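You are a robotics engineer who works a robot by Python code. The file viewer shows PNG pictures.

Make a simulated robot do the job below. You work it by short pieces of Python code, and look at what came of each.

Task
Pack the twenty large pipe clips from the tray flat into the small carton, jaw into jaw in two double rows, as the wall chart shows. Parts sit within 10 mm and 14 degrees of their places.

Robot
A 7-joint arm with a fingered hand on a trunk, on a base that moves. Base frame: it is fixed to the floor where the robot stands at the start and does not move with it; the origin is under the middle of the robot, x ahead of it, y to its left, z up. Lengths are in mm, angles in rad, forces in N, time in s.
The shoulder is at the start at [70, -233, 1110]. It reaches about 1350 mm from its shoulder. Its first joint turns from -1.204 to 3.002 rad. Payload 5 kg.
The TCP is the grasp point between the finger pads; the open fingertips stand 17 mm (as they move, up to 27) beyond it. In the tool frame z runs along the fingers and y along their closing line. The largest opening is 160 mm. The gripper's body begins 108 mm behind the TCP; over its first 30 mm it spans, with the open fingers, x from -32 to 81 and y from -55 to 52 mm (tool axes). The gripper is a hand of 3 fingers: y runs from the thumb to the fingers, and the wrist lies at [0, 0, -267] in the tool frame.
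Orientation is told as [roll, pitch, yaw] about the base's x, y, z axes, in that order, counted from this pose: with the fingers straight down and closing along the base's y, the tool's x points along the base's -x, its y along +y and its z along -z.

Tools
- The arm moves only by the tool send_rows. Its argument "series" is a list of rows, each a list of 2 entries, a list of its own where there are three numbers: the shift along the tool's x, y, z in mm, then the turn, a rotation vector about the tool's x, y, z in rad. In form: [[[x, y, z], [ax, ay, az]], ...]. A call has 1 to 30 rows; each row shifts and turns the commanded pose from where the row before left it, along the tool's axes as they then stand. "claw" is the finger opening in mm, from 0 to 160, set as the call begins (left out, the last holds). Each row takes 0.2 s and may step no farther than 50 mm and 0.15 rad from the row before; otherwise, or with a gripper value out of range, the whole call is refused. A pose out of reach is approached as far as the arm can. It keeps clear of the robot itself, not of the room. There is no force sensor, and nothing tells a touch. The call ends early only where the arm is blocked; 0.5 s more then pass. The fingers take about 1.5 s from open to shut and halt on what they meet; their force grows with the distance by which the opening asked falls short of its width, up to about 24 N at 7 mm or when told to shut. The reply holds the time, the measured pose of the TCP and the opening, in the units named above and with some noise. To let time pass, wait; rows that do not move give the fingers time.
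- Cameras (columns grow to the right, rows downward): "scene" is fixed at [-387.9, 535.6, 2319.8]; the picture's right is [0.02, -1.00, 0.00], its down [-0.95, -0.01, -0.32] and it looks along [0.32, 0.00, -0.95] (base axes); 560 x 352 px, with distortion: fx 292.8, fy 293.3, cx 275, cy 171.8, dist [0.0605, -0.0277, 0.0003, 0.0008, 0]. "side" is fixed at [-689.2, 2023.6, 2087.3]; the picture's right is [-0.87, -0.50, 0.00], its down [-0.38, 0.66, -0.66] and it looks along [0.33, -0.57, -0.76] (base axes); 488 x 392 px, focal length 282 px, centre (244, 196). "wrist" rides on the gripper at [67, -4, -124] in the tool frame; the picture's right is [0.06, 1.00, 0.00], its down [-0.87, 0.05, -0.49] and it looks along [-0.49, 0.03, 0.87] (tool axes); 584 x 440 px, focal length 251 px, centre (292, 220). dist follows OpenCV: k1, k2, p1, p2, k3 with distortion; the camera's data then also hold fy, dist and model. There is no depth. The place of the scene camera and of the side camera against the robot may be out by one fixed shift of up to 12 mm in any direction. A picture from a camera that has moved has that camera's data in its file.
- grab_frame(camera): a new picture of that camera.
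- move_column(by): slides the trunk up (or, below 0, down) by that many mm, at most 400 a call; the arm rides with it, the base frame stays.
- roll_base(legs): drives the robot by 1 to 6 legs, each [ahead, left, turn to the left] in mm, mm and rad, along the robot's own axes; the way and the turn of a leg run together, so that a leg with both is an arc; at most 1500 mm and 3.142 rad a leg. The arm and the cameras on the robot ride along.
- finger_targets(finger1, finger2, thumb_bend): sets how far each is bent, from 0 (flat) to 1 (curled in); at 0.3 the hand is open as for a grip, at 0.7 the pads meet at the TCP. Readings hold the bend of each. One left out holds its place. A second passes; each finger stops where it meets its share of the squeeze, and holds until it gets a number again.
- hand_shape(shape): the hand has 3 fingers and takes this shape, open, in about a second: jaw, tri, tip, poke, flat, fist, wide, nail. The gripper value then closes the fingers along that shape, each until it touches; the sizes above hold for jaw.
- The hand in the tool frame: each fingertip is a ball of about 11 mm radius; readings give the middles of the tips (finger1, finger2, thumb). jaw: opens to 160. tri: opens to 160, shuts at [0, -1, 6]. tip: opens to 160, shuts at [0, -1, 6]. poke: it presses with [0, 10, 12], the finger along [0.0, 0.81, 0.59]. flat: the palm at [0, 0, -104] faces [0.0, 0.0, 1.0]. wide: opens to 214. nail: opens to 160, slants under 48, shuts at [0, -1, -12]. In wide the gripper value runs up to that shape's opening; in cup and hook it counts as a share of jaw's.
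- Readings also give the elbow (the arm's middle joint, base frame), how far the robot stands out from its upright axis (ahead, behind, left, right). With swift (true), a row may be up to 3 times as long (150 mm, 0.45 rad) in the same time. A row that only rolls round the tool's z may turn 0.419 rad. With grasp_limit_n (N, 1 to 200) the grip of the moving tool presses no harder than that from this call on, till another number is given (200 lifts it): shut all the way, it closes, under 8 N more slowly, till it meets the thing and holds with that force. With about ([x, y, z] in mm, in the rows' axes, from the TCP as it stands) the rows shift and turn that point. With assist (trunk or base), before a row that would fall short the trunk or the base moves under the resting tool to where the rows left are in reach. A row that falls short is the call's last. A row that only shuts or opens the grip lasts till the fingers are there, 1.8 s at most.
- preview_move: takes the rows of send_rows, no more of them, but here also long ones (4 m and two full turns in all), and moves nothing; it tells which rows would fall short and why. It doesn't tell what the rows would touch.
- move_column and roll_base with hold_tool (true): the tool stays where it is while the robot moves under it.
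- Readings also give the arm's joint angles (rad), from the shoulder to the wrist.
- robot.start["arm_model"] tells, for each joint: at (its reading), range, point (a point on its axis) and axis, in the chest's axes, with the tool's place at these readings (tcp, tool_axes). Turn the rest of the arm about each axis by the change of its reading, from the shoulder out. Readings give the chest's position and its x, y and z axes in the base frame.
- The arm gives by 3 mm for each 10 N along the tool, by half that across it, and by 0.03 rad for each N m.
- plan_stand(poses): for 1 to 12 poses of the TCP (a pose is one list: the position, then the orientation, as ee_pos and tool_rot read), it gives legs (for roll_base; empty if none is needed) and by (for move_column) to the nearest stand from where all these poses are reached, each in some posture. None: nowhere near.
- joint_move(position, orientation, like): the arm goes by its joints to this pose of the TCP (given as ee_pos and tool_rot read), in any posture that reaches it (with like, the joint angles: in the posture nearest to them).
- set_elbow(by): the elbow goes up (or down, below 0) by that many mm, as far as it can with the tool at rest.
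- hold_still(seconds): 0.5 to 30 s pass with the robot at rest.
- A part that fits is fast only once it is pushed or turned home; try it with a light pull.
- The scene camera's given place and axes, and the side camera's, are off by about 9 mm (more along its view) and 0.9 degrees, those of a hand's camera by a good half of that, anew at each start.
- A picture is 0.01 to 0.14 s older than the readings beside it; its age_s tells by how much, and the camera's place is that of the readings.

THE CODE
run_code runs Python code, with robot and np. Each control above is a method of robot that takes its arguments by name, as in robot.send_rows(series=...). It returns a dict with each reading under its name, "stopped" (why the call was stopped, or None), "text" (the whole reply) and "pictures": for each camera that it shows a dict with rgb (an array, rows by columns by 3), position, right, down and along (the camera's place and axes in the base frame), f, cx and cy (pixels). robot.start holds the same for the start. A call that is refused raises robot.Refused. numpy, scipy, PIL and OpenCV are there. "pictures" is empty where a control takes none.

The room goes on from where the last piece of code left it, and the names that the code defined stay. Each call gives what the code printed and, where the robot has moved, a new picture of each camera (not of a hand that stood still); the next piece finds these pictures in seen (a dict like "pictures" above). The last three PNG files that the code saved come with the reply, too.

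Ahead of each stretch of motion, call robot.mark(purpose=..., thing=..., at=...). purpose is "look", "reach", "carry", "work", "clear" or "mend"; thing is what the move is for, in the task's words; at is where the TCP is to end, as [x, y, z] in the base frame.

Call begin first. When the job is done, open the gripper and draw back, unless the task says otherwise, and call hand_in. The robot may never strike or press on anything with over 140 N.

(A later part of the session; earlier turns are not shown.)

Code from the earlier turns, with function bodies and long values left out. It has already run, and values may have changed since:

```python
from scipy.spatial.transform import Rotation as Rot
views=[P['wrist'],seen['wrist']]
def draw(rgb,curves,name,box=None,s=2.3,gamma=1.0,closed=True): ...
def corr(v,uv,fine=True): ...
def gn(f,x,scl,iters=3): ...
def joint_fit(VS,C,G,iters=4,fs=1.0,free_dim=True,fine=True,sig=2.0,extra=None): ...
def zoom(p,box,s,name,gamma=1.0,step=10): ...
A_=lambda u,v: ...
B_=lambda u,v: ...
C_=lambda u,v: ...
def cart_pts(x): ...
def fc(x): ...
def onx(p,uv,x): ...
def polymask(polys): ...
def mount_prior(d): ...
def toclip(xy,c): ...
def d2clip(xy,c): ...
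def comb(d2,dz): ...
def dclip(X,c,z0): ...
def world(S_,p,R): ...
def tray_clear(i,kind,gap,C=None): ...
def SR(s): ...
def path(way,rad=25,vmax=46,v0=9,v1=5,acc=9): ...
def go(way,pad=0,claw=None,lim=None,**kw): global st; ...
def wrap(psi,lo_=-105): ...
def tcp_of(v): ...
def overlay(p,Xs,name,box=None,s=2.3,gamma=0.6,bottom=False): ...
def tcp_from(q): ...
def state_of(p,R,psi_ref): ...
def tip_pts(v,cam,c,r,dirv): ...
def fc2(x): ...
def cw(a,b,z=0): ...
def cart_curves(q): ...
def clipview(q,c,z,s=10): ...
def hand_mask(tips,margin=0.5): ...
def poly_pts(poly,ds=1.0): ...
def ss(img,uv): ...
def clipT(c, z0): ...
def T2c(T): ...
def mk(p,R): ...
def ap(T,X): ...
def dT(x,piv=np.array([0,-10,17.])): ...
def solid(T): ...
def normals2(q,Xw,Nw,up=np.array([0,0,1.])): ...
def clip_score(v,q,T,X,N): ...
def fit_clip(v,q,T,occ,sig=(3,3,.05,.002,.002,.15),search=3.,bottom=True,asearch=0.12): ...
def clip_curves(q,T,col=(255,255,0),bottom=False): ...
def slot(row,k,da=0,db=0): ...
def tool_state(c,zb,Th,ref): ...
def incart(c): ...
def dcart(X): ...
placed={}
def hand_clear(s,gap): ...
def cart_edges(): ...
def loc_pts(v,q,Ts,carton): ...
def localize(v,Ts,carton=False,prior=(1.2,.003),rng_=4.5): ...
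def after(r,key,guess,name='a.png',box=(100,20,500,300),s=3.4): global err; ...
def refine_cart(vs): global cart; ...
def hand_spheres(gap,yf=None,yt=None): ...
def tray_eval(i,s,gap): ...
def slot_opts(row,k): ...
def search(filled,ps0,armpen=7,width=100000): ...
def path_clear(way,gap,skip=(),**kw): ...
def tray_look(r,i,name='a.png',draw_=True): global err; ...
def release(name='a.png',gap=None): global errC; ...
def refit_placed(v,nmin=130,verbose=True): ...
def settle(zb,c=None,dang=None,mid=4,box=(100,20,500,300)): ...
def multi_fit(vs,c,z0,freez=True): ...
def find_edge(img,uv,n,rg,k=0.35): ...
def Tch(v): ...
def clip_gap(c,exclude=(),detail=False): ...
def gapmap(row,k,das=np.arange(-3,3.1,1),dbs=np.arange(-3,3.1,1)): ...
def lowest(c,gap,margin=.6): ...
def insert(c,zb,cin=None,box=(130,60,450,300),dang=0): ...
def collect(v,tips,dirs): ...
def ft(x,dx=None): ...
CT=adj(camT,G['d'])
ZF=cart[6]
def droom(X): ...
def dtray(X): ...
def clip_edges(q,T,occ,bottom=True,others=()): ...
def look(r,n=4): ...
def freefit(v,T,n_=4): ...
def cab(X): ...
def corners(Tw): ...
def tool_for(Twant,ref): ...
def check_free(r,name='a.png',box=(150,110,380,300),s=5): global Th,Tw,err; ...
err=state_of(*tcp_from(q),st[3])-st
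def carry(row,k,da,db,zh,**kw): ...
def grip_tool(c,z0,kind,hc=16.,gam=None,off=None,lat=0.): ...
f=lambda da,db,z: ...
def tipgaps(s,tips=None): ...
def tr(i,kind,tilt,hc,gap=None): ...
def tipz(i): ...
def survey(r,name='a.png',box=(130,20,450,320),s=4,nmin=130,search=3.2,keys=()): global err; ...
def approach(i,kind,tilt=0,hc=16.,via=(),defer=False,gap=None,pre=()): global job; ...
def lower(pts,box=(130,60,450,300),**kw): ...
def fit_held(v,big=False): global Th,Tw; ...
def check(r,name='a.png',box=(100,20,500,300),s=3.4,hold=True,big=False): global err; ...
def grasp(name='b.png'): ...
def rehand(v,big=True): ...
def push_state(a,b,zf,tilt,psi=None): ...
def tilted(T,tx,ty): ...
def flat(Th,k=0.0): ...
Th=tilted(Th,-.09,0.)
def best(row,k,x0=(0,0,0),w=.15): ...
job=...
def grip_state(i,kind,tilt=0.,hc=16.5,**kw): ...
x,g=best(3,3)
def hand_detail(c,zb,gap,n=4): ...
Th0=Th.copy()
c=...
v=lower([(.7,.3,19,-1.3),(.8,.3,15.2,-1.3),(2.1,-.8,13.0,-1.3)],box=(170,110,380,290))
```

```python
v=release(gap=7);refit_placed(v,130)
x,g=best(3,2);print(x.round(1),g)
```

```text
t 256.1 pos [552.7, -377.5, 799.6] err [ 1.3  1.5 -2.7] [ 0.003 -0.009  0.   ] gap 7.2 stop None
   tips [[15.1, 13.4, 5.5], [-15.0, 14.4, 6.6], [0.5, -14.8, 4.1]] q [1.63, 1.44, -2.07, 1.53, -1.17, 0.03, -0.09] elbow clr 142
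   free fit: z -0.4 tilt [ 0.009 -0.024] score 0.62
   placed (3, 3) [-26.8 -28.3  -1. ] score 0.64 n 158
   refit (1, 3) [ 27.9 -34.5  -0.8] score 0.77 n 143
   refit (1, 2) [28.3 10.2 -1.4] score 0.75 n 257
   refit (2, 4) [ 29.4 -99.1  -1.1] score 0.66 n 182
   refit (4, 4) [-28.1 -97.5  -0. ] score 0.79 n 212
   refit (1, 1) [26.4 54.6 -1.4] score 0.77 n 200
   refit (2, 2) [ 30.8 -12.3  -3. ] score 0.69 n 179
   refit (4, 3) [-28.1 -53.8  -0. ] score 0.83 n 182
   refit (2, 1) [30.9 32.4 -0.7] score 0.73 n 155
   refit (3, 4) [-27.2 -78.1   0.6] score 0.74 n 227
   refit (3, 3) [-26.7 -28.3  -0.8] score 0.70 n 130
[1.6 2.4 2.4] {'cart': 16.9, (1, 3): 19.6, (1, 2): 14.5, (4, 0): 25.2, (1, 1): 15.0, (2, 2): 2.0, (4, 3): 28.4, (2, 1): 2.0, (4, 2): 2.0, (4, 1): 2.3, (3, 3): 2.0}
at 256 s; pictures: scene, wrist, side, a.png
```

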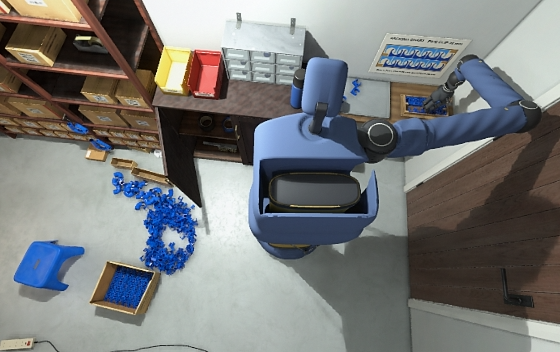

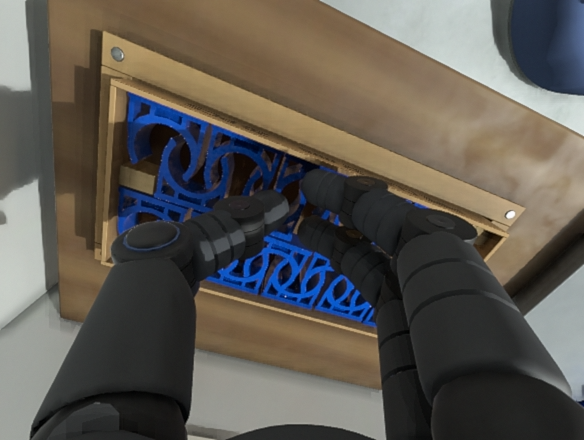

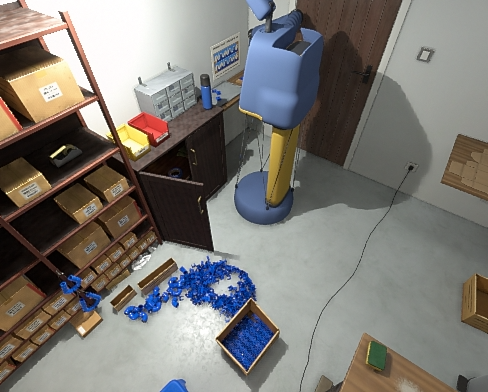

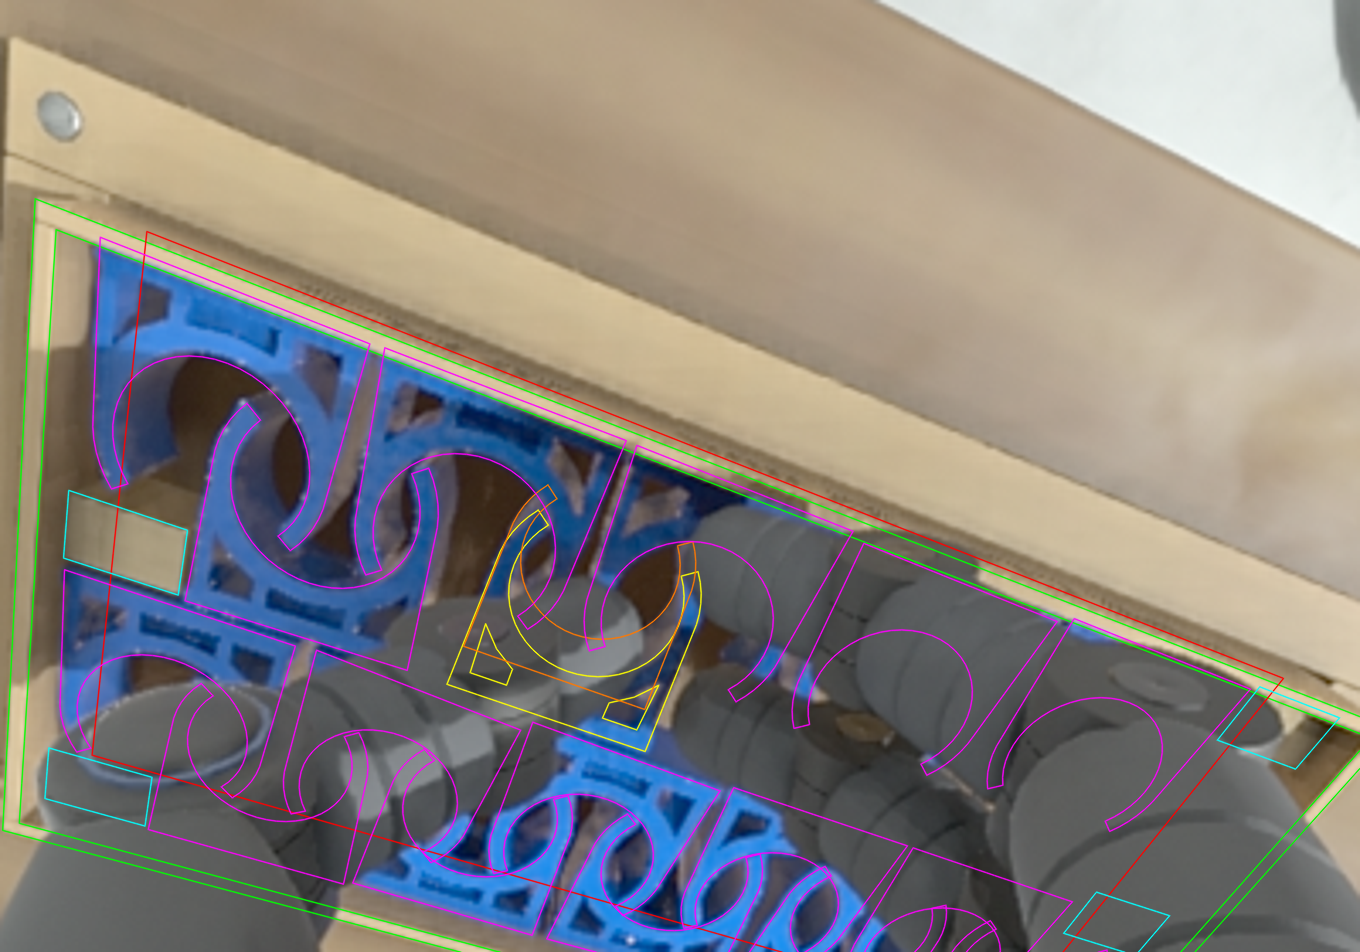

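```python
approach(7,0,0,17.3,defer=True)
```

```text
path {'room': 44.3, 'cart': 4.5, 'clip': 18.5} 16 goal [697.41  50.52 787.77  -0.7    0.     0.  ]
t 259.8 pos [697.2, 51.1, 807.3] err [-0.2  0.6 -0.2] [ 0.004 -0.     0.   ] gap 7.2 stop None
   tips [[14.3, 14.8, 6.7], [-15.0, 14.4, 6.6], [0.5, -14.8, 4.1]] q [1.55, 0.93, -1.96, 1.82, -1.18, -0.12, 1.58] elbow clr 291
   loc e [-0.167 -0.528 -0.496 -0.001 -0.     0.   ] rms 0.39 nw 130 err [-0.258  0.174 -0.935 -0.     0.004  0.002] | clip 7 moved [-0.1 -0. ] 0.6 score 0.54 n 206
at 260 s; pictures: scene, wrist, side, a.png
```

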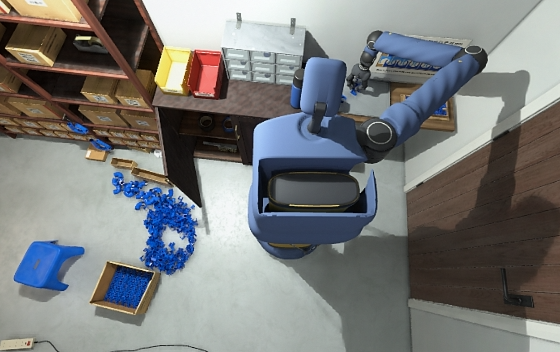

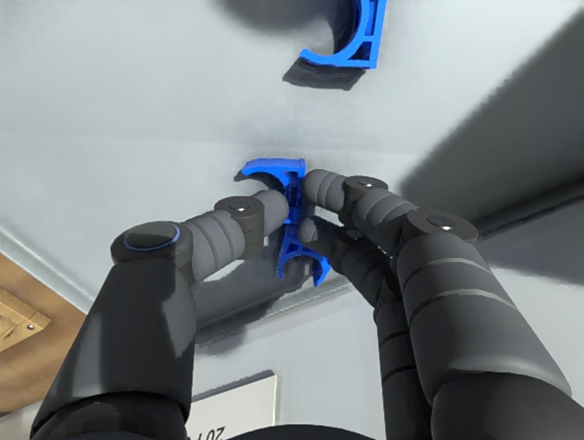

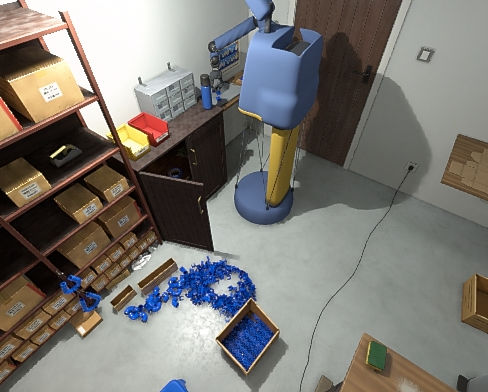

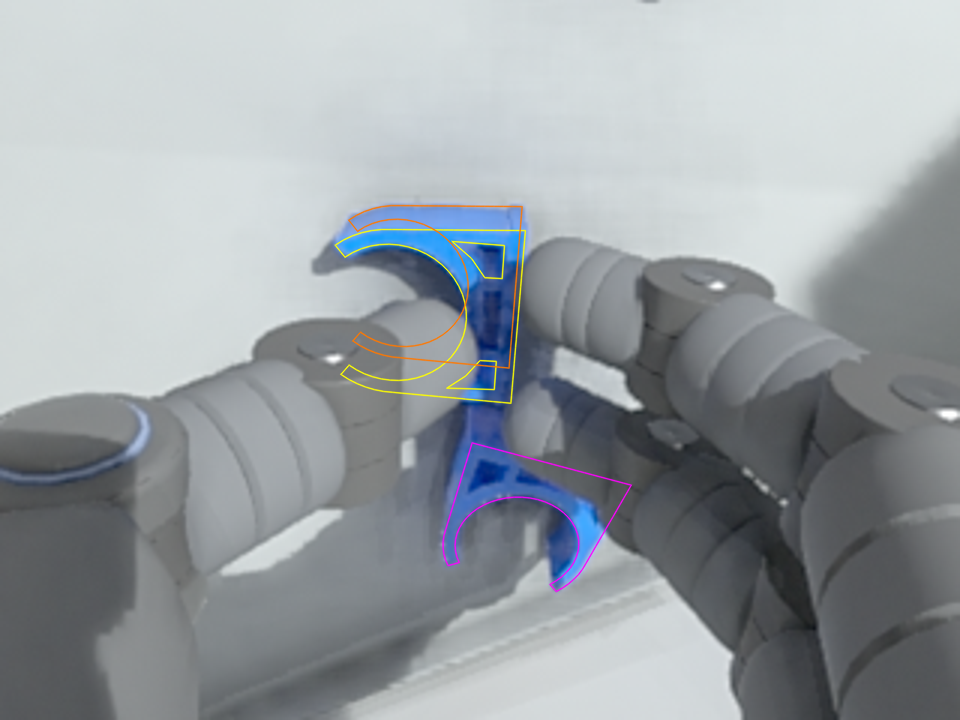

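```python
job['hc']=17.1
grasp()
assert abs(Th[1,3]+21.3)<2.5 and abs(Th[0,3])<4
Th0=Th.copy()
carry(3,2,1.6,2.4,22.5,target=slot(3,2)+[0,0,np.radians(1.8)]);v=views[-1];rehand(v);refit_placed(v,110)
x,g=best(3,2);print(x.round(1),g)
```

```text
clear [45.0, 42.3, {}]
t 260.8 pos [697.3, 51.7, 787.7] err [-0.1  1.2 -0.8] [ 0.006  0.001 -0.001] gap 17.1 stop None
   tips [[14.2, 19.0, 6.6], [-15.6, 18.8, 7.4], [-0.4, -20.9, 5.3]] q [1.52, 0.92, -1.96, 1.8, -1.15, -0.13, 1.56] elbow clr 296
t 261.7 pos [697.1, 51.7, 787.6] err [-0.3  1.2 -0.9] [ 0.006  0.001 -0.001] gap 6.2 stop None
   tips [[14.2, 14.3, 7.3], [-15.1, 14.8, 7.3], [-0.4, -15.7, 5.5]] q [1.52, 0.92, -1.96, 1.8, -1.15, -0.13, 1.56] elbow clr 293
   loc [ 0.111 -0.015 -0.885  0.     0.    -0.   ] 93.89707328064563 z err 0.3
   in hand [ -0.3 -22.7  23.1] ang -90.2 tilt [0.002 0.002] score 0.62 n 201 moved [-0.9 -1. ]
   hover gaps {'cart': 17.6, (1, 3): 19.5, (1, 2): 15.2, (4, 0): 25.4, (1, 1): 14.5, (2, 2): 2.7, (4, 3): 28.4, (2, 1): 2.1, (4, 2): 1.9, (4, 1): 3.2, (3, 3): 0.8}
path {'room': 46.5, 'cart': 99.0, 'clip': 10.6} 15 hover [ 577.73 -350.99  812.02   -1.65    0.     -0.  ] {'room': np.float64(112.3), 'cart': np.float64(28.8), 'clips': np.float64(10.8)}
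t 266.0 pos [579.4, -350.2, 810.1] err [ 1.7  0.8 -1.9] [ 0.004 -0.006  0.002] gap 6.7 stop None
   tips [[15.4, 13.6, 5.2], [-14.7, 14.5, 6.1], [0.5, -15.3, 5.1]] q [1.54, 1.43, -1.93, 1.58, -1.17, -0.01, 1.8] elbow clr 143
   loc e [-1.695 -0.961  0.681  0.001  0.001 -0.   ] rms 0.31 nw 1147 err [ 0.696  0.363 -1.103  0.001  0.006 -0.004]
   held [-24.8  12.4   3.1] z 22.6 in hand [ -0.8 -21.7  22.9] top x -0.6 ang -91.5 tilt [-0.007  0.001] score 0.51 n 194
   held [-25.2  13.1   1.8] z 22.6 in hand [ -0.1 -22.1  22.9] top x -0.4 ang -90.2 tilt [-0.021  0.001] score 0.55 n 194
   refit (2, 3) [ 30.7 -55.8  -3.9] score 0.55 n 220
   refit (1, 0) [27.7 96.9  3.2] score 0.79 n 224
   refit (4, 0) [-27.8  77.1  -0.9] score 0.83 n 257
   refit (4, 4) [-28.6 -97.8  -0.4] score 0.60 n 257
   refit (1, 1) [26.5 54.   1.1] score 0.73 n 257
   refit (4, 3) [-28.4 -53.8  -0.3] score 0.54 n 128
   refit (2, 1) [31.  33.3  0.8] score 0.72 n 132
   refit (2, 0) [30.4 76.   0.7] score 0.72 n 257
   refit (4, 1) [-26.8  33.5  -0.2] score 0.58 n 245
   refit (3, 4) [-27.2 -78.1   0.2] score 0.60 n 257
[1.7 2.6 1.9] {'cart': 17.2, (1, 3): 19.6, (1, 2): 14.5, (4, 0): 25.0, (1, 1): 14.9, (2, 2): 1.9, (4, 3): 28.7, (2, 1): 2.3, (4, 2): 1.9, (4, 1): 3.1, (3, 3): 1.9}
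at 266 s; pictures: scene, wrist, side, b.png, a.png
```

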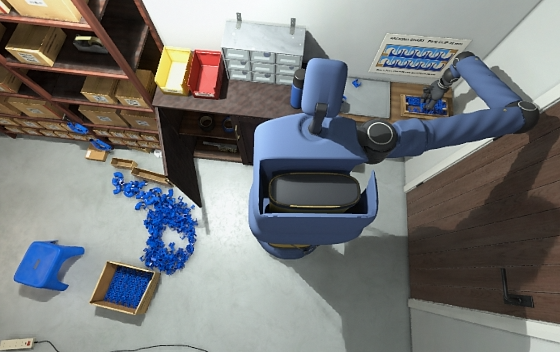

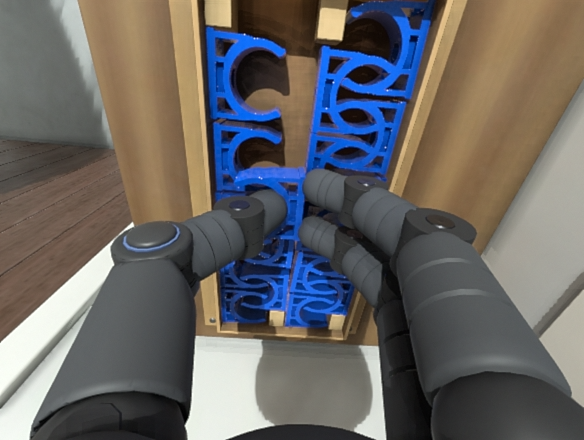

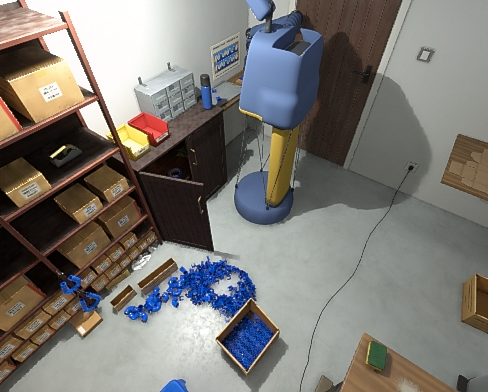

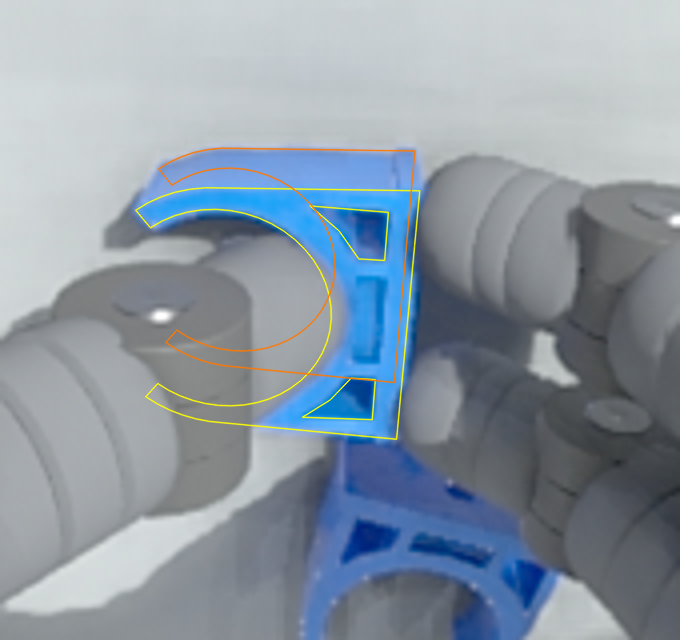

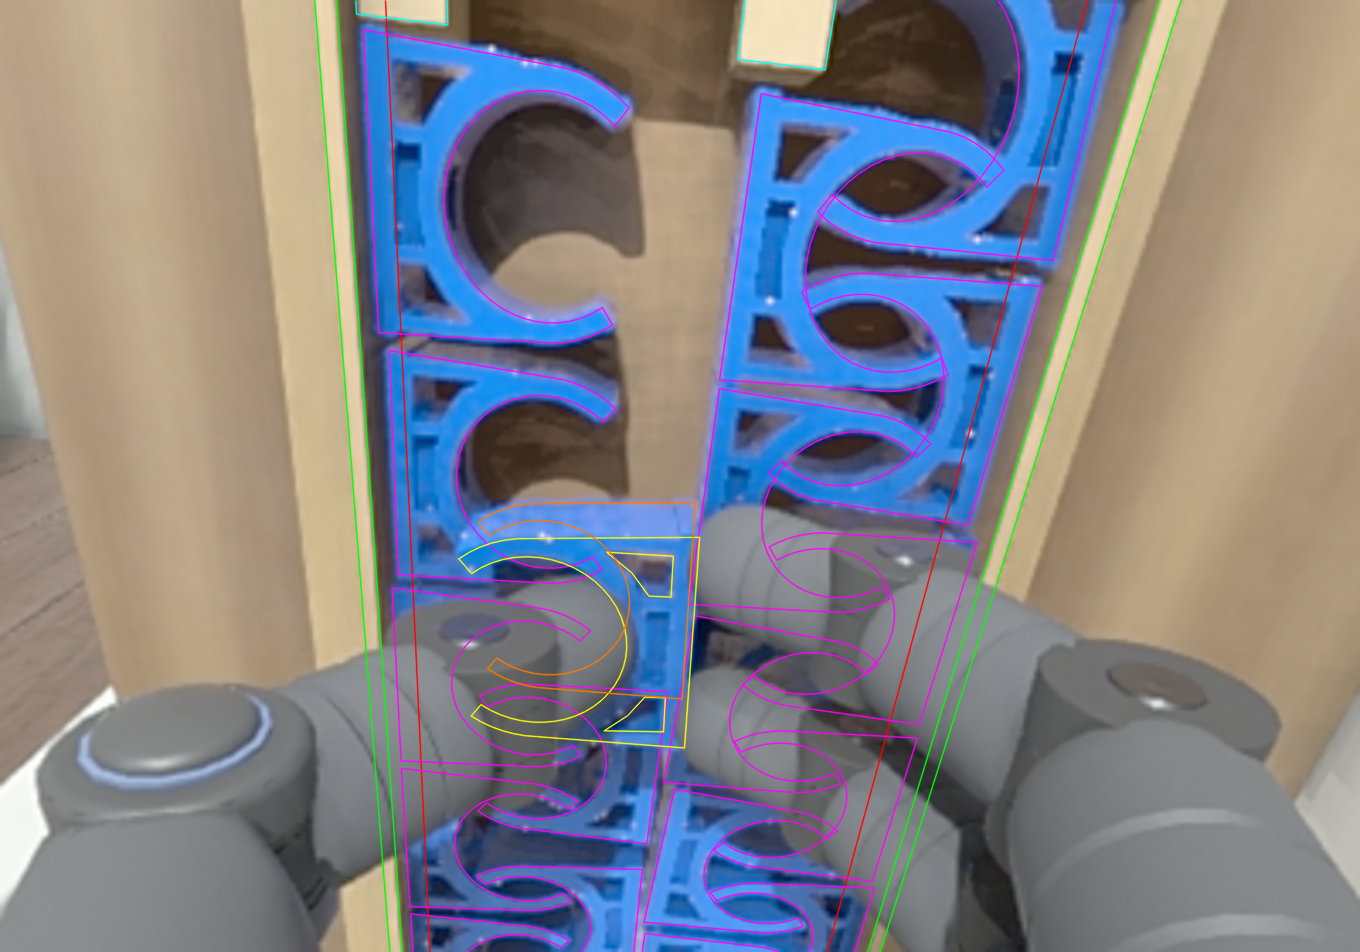

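```python
Th=Th0.copy();Th[1,3]+=.4;Th0=Th.copy()
v=lower([(1.6,2.6,19.6,1.9)],box=(170,110,380,290))
Tw0=mk(*tcp_from(v['q']))@Th0;print('with the grasp pose',incart(T2c(Tw0)),clip_gap(T2c(Tw0),detail=True))
```

```text
t 267.1 pos [578.1, -349.3, 807.3] err [ 1.2  0.9 -1.9] [ 0.003 -0.006  0.   ] gap 6.7 stop None
   tips [[15.4, 13.6, 5.2], [-14.7, 14.5, 6.1], [0.5, -15.3, 5.1]] q [1.53, 1.44, -1.93, 1.58, -1.16, -0.02, 1.8] elbow clr 144
   loc e [-1.796 -0.345  0.718  0.004 -0.001  0.002] rms 0.32 nw 1218 err [-0.912  0.615 -1.412 -0.001  0.005 -0.003]
   held [-27.5  13.    3.2] z 19.5 in hand [ -0.9 -21.9  22.9] top x -0.7 ang -91.6 tilt [-0.004  0.003] score 0.53 n 194
   gaps {'cart': 15.6, (1, 3): 20.4, (1, 2): 15.4, (4, 0): 25.2, (1, 1): 16.7, (2, 2): 2.9, (4, 3): 28.2, (2, 1): 3.6, (4, 2): 1.4, (4, 1): 1.4, (3, 3): 2.1}
with the grasp pose [-27.9  13.6   1.8] {'cart': 15.5, (1, 3): 21.0, (1, 2): 16.2, (4, 0): 24.7, (1, 1): 16.5, (2, 2): 3.7, (4, 3): 28.8, (2, 1): 4.0, (4, 2): 0.7, (4, 1): 1.6, (3, 3): 2.1}
at 267 s; pictures: scene, wrist, side, a.png
```

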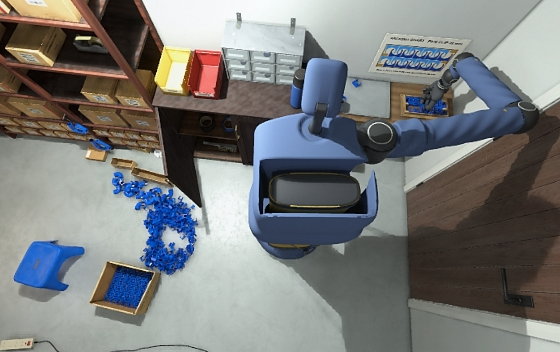

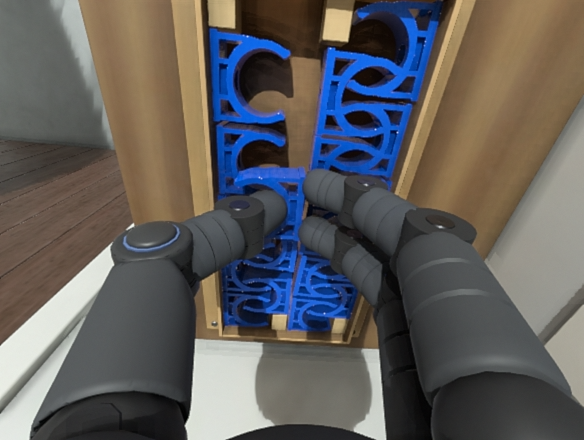

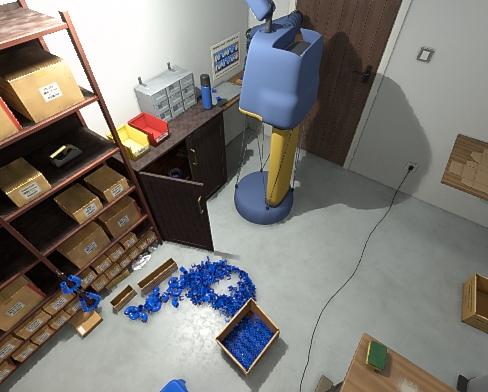

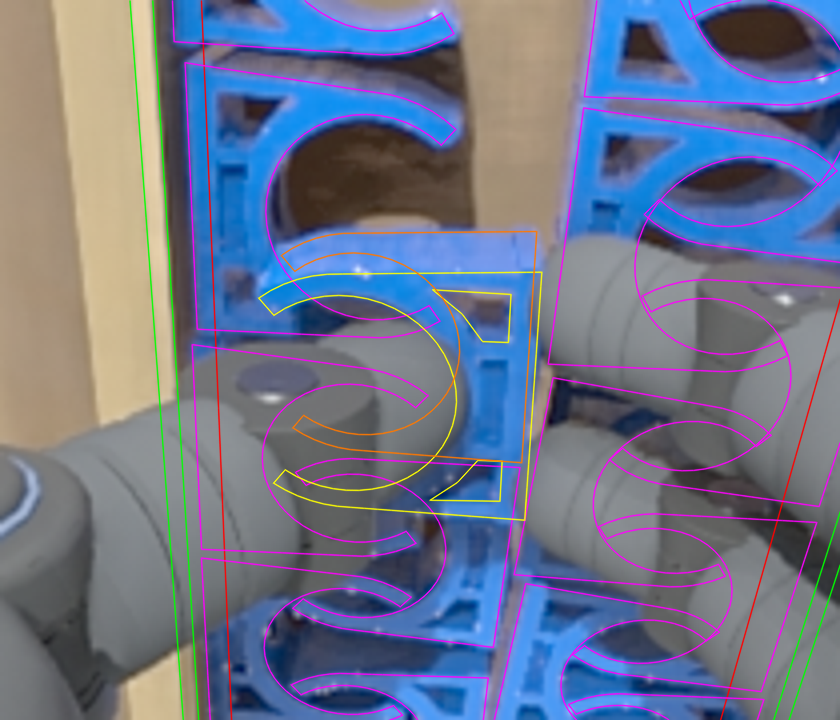

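```python
EM=np.array([.15,.45,-.6,.002,0,0])
Th=Th0.copy();Th[:3,:3]=Rot.from_euler('z',np.radians(-.6)).as_matrix()@Th[:3,:3];Th[:2,3]+=[-.3,.2];Th0=Th.copy()
err=EM*.75+err*.25
v=lower([(1.6,2.5,18.5,1.9),(1.6,2.5,14,1.9),(1.6,1.5,12.6,1.2),(1.6,-1.3,12.4,0)],box=(170,110,380,290),acc=2)
Tw0=mk(*tcp_from(v['q']))@Th0;print('with the earlier pose',incart(T2c(Tw0)))
```

```text
t 268.2 pos [578.6, -353.5, 801.5] err [ 1.5  1.4 -0.2] [ 0.005 -0.002  0.002] gap 6.7 stop None
   tips [[15.4, 13.6, 5.2], [-14.7, 14.5, 6.1], [0.5, -15.3, 5.1]] q [1.52, 1.43, -1.93, 1.56, -1.15, -0.01, 1.83] elbow clr 141
   loc e [-2.626 -0.46   0.615  0.003 -0.002  0.002] rms 0.32 nw 1089 err [ 0.154  1.163 -0.09   0.004  0.008  0.001]
   held [-26.   10.4   0.7] z 13.4 in hand [ -0.5 -21.9  22.9] top x -0.6 ang -91.3 tilt [-0.019  0.001] score 0.58 n 194
   gaps {'cart': 17.7, (1, 3): 17.6, (1, 2): 14.7, (4, 0): 28.1, (1, 1): 15.7, (2, 2): 2.0, (4, 3): 25.6, (2, 1): 2.2, (4, 2): 4.2, (4, 1): 2.0, (3, 3): -1.8}
with the earlier pose [-26.2  10.3   0.2]
at 268 s; pictures: scene, wrist, side, a.png
```

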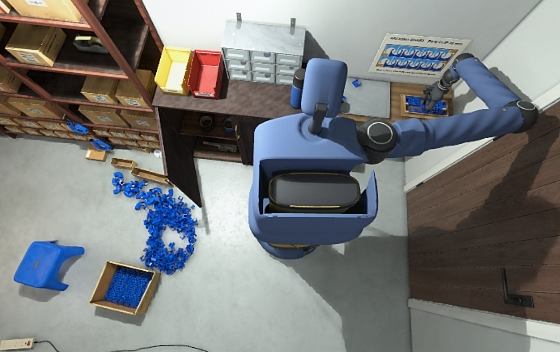

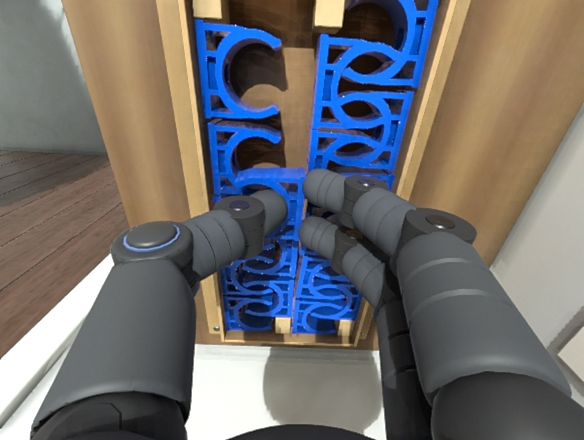

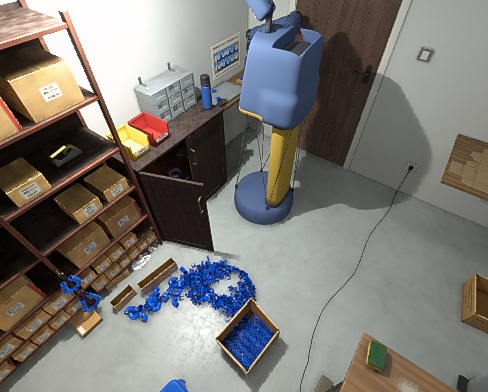

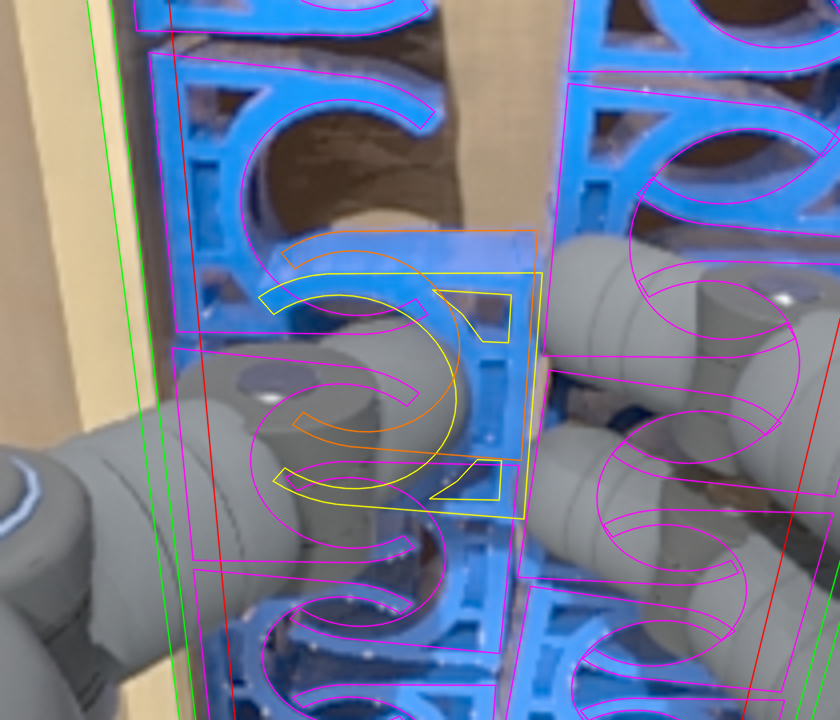

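```python
placed[(3,3)]=slot(3,3,1,1)
v=release(gap=19)
T,sc,n=fit_clip(v,v['q'],clipT(placed[(3,3)],ZF),v['occ'],(2,2,.05,.002,.002,.06),2.4,True,.06);print('(3,3)',incart(T2c(T)),sc,n)
if sc>.35: placed[(3,3)]=T2c(T)
refit_placed(v,130)
x,g=best(3,1);print(x.round(1),g)
```

```text
t 269.7 pos [578.3, -353.8, 801.5] err [ 1.2  1.1 -0.2] [ 0.003 -0.002  0.002] gap 23.1 stop None
   tips [[15.6, 21.9, 5.6], [-14.8, 22.7, 6.5], [-0.3, -23.5, 4.5]] q [1.52, 1.43, -1.93, 1.56, -1.15, -0.01, 1.83] elbow clr 141
   free fit: z 1.0 tilt [-0.005 -0.043] score 0.71
   placed (3, 2) [-25.7  10.4   1.7] score 0.69 n 268
(3,3) [-26.6 -32.3  -0.5] 0.6101882857011027 274
   refit (1, 4) [ 28.6 -78.5   0.7] score 0.52 n 249
   refit (2, 3) [ 30.7 -55.6  -3.8] score 0.51 n 234
   refit (1, 0) [27.7 97.1  2.8] score 0.81 n 160
   refit (4, 0) [-27.7  77.1  -1.2] score 0.82 n 257
   refit (4, 4) [-28.6 -97.9  -0.6] score 0.60 n 257
   refit (1, 1) [26.6 53.9  1.3] score 0.73 n 257
   refit (2, 2) [ 30.9 -12.   -2.5] score 0.53 n 141
   refit (4, 3) [-28.4 -53.9  -0.7] score 0.63 n 190
   refit (2, 1) [30.8 33.1 -0.1] score 0.76 n 168
   refit (2, 0) [30.5 75.  -2.5] score 0.71 n 257
   refit (4, 1) [-26.7  32.9  -0.3] score 0.69 n 238
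   refit (3, 4) [-27.1 -78.1  -0.2] score 0.56 n 257
   refit (3, 3) [-26.5 -32.3  -0.2] score 0.64 n 229
   refit (3, 2) [-25.7  10.1   1.7] score 0.67 n 218
[0.8 0.3 0.3] {'cart': 16.8, (1, 2): 18.4, (1, 0): 17.5, (4, 0): 2.3, (1, 1): 14.3, (2, 1): 3.2, (2, 0): 2.3, (4, 2): 26.3, (4, 1): 2.3, (3, 2): 2.3}
at 270 s; pictures: scene, wrist, side, a.png
```

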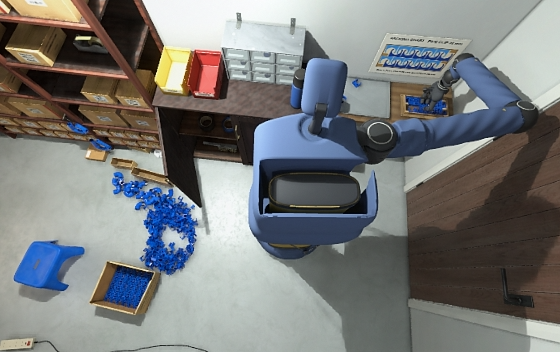

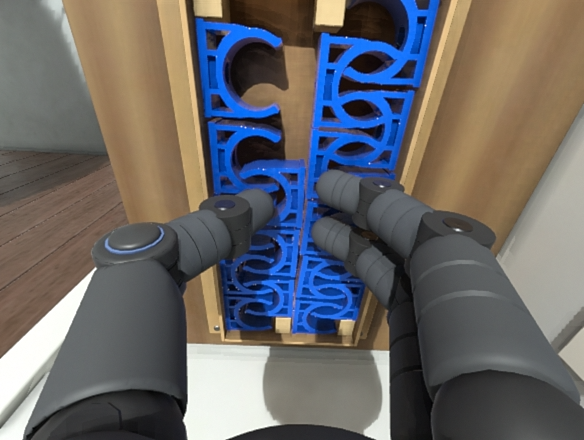

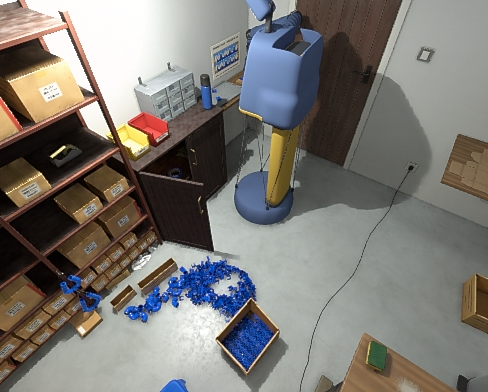

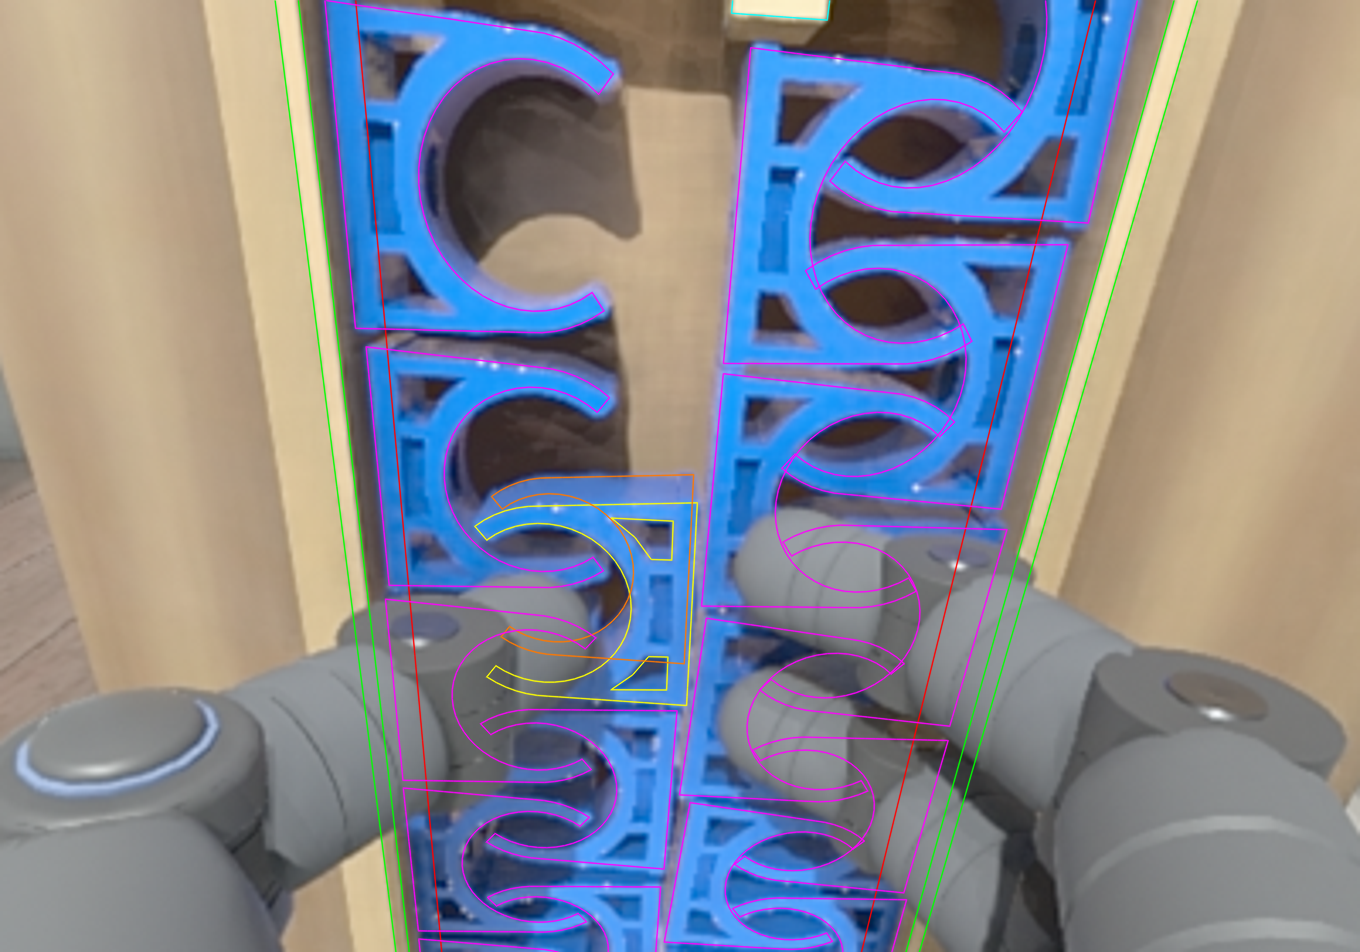

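```python
job=dict(i=2,kind=0,tilt=4.5,hc=17.2);print(tipz(2))
approach(2,0,4.5,17.2)
```

```text
[15.7 17.4 18.9]
path {'room': 10.3, 'cart': 20.7, 'clip': 99.0} 22 goal [739.68  35.55 787.65   0.64  -0.01  -0.08]
t 274.5 pos [736.0, 37.6, 808.0] err [ 0.3  1.6 -0.8] [ 0.002 -0.003  0.004] gap 17.7 stop None
   tips [[14.8, 19.0, 5.1], [-15.6, 20.2, 6.3], [0.2, -21.0, 4.9]] q [1.6, 0.92, -2.04, 1.79, -1.09, -0.15, 0.21] elbow clr 293
   loc e [-0.069 -0.695 -0.601 -0.     0.001 -0.002] rms 0.35 nw 72 err [-0.371  0.068 -0.208  0.002 -0.001 -0.004] | clip 2 moved [-0. -0.] -1.0 score 0.46 n 244
at 275 s; pictures: scene, wrist, side, a.png
```

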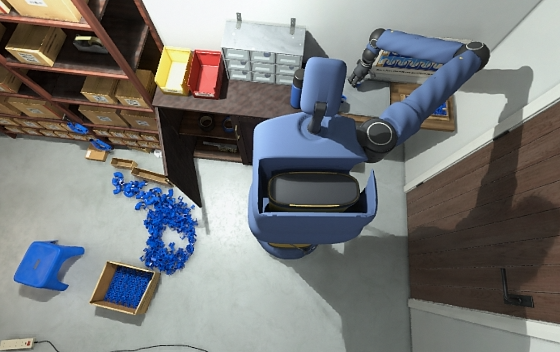

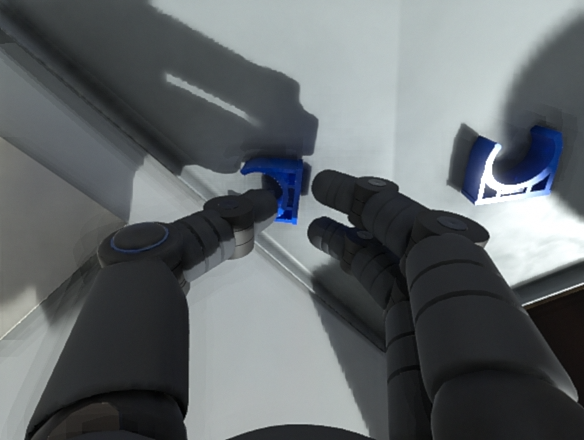

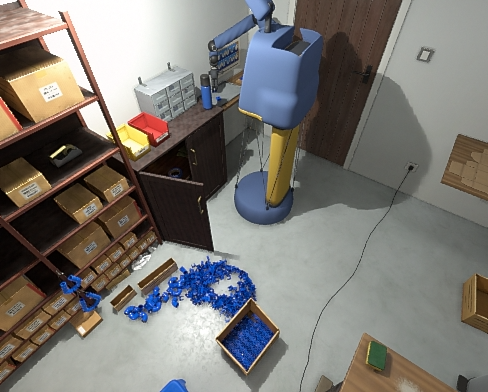

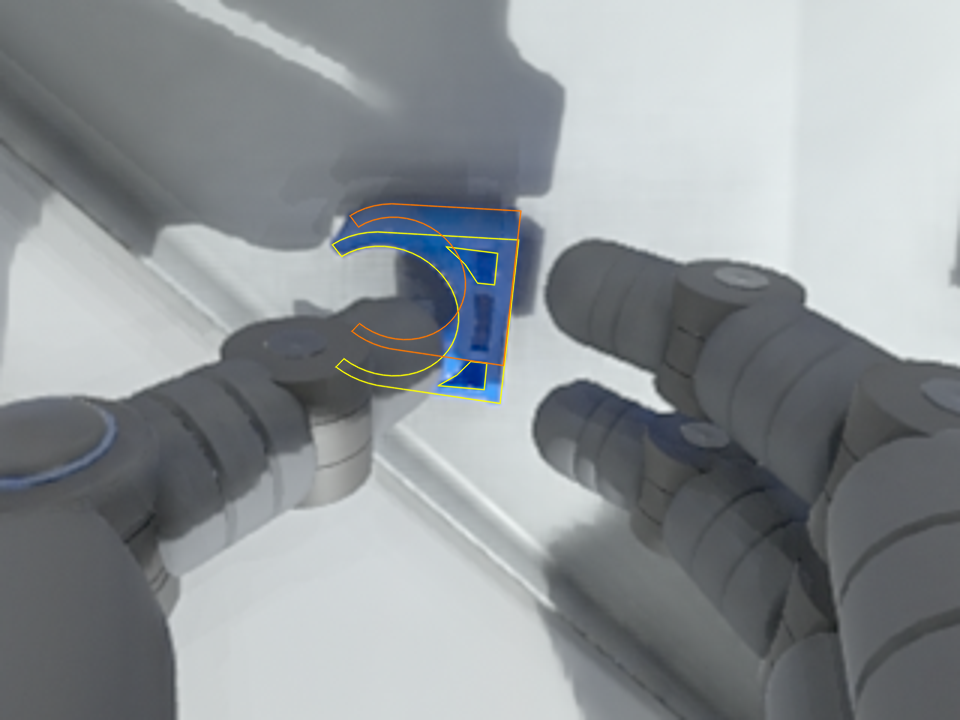

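```python
grasp()
assert abs(Th[1,3]+21)<2.8 and abs(Th[0,3])<4.5
Th0=Th.copy();errC=EM*[1,1,1.8,1,0,0]
carry(3,1,.8,.3,22.5);v=views[-1];rehand(v);refit_placed(v,130)
print('with the grasp pose',incart(T2c(mk(*tcp_from(v['q']))@Th0)))
x,g=best(3,1);print(x.round(1),g);c=slot(3,1,1,-1.5);print(lowest(c,8,.3),lowest(c,19,.3))
gapmap(3,1,np.arange(-2,4.1,1),np.arange(-4,4.1,1))
```

```text
clear [6.8, 13.5, {}]
t 275.5 pos [738.9, 35.8, 787.4] err [-1.4  0.1 -0.5] [-0.001 -0.004  0.006] gap 17.7 stop None
   tips [[14.8, 19.0, 5.1], [-15.6, 20.2, 6.3], [0.2, -21.0, 4.9]] q [1.57, 0.9, -2.04, 1.76, -1.06, -0.16, 0.21] elbow clr 301
t 276.7 pos [738.9, 35.7, 787.4] err [-1.4  0.  -0.5] [ 0.    -0.005  0.006] gap 8.6 stop None
   tips [[14.5, 13.8, 6.6], [-14.5, 15.5, 6.2], [-0.1, -15.0, 3.9]] q [1.57, 0.9, -2.04, 1.76, -1.06, -0.16, 0.21] elbow clr 301
   loc [0.] None z err -1.5
   in hand [  1.1 -21.   22.9] ang -91.1 tilt [-0.062 -0.055] score 0.37 n 197 moved [-0.2  0.2]
   hover gaps {'cart': 16.8, (1, 2): 18.5, (1, 0): 17.5, (4, 0): 2.4, (1, 1): 14.3, (2, 1): 3.3, (2, 0): 2.3, (4, 2): 26.4, (4, 1): 2.2, (3, 2): 2.2}
path {'room': 10.3, 'cart': 27.3, 'clip': 99.0} 22 hover [ 581.01 -310.69  810.67   -1.7    -0.05    0.06] {'room': np.float64(104.3), 'cart': np.float64(26.4), 'clips': np.float64(8.4)}
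t 281.7 pos [580.1, -309.8, 809.1] err [-0.9  0.9 -1.6] [-0.002 -0.002  0.006] gap 8.5 stop None
   tips [[14.5, 13.8, 6.6], [-14.5, 15.5, 6.2], [-0.1, -15.0, 3.9]] q [1.53, 1.38, -1.93, 1.63, -1.24, -0.08, 1.96] elbow clr 152
   loc e [-1.46  -0.323  0.078  0.002  0.     0.001] rms 0.30 nw 1377 err [-1.36   0.54  -0.913  0.005  0.003 -0.001]
   held [-28.8  54.6   0.2] z 22.8 in hand [  1.4 -21.3  22.7] top x 0.3 ang -91.2 tilt [-0.072 -0.055] score 0.51 n 197
   held [-28.5  54.5   0.8] z 22.8 in hand [  1.3 -21.   22.7] top x 0.3 ang -91.7 tilt [-0.079 -0.056] score 0.53 n 196
   refit (1, 4) [ 28.7 -78.4  -1.2] score 0.55 n 257
   refit (2, 4) [ 29.5 -99.4  -1.6] score 0.54 n 257
   refit (1, 0) [27.8 97.1  3.7] score 0.76 n 245
   refit (4, 0) [-27.8  77.4  -1.7] score 0.63 n 257
   refit (4, 3) [-28.8 -54.   -0.7] score 0.51 n 257
   refit (2, 0) [30.5 74.9 -2.6] score 0.69 n 139
   refit (4, 2) [-28.3 -10.5  -1. ] score 0.55 n 134
   refit (3, 4) [-27.3 -77.9  -0.6] score 0.54 n 257
   refit (3, 3) [-26.5 -32.4  -0.1] score 0.58 n 257
with the grasp pose [-28.6  54.3   0.2]
[ 0.8  0.4 -0. ] {'cart': 16.8, (1, 2): 18.5, (1, 0): 17.8, (4, 0): 2.2, (1, 1): 14.3, (2, 1): 3.3, (2, 0): 2.2, (4, 2): 26.3, (4, 1): 2.2, (3, 2): 2.2}
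15.050000000000004 15.300000000000004
      db [-4. -3. -2. -1.  0.  1.  2.  3.  4.]
da -2.0  [-3.1 -2.2 -1.4 -0.8 -0.3 -0.7 -1.2 -1.7 -2.2]
da -1.0  [-2.4 -1.7 -0.9  0.   0.7  0.3 -0.4 -0.8 -1.4]
da  0.0  [-2.  -1.3 -0.4  0.7  1.5  1.2  0.7  0.2 -0.6]
da  1.0  [-2.  -1.3 -0.4  0.9  1.9  2.   1.5  0.9  0.2]
da  2.0  [-2.  -1.3 -0.4  0.9  1.   1.   1.   1.   0.6]
da  3.0  [-2.1 -1.4 -0.4 -0.2 -0.2 -0.2 -0.2 -0.2 -0.2]
da  4.0  [-2.2 -1.2 -1.2 -1.2 -1.2 -1.2 -1.2 -1.2 -1.2]
at 282 s; pictures: scene, wrist, side, b.png, a.png
```

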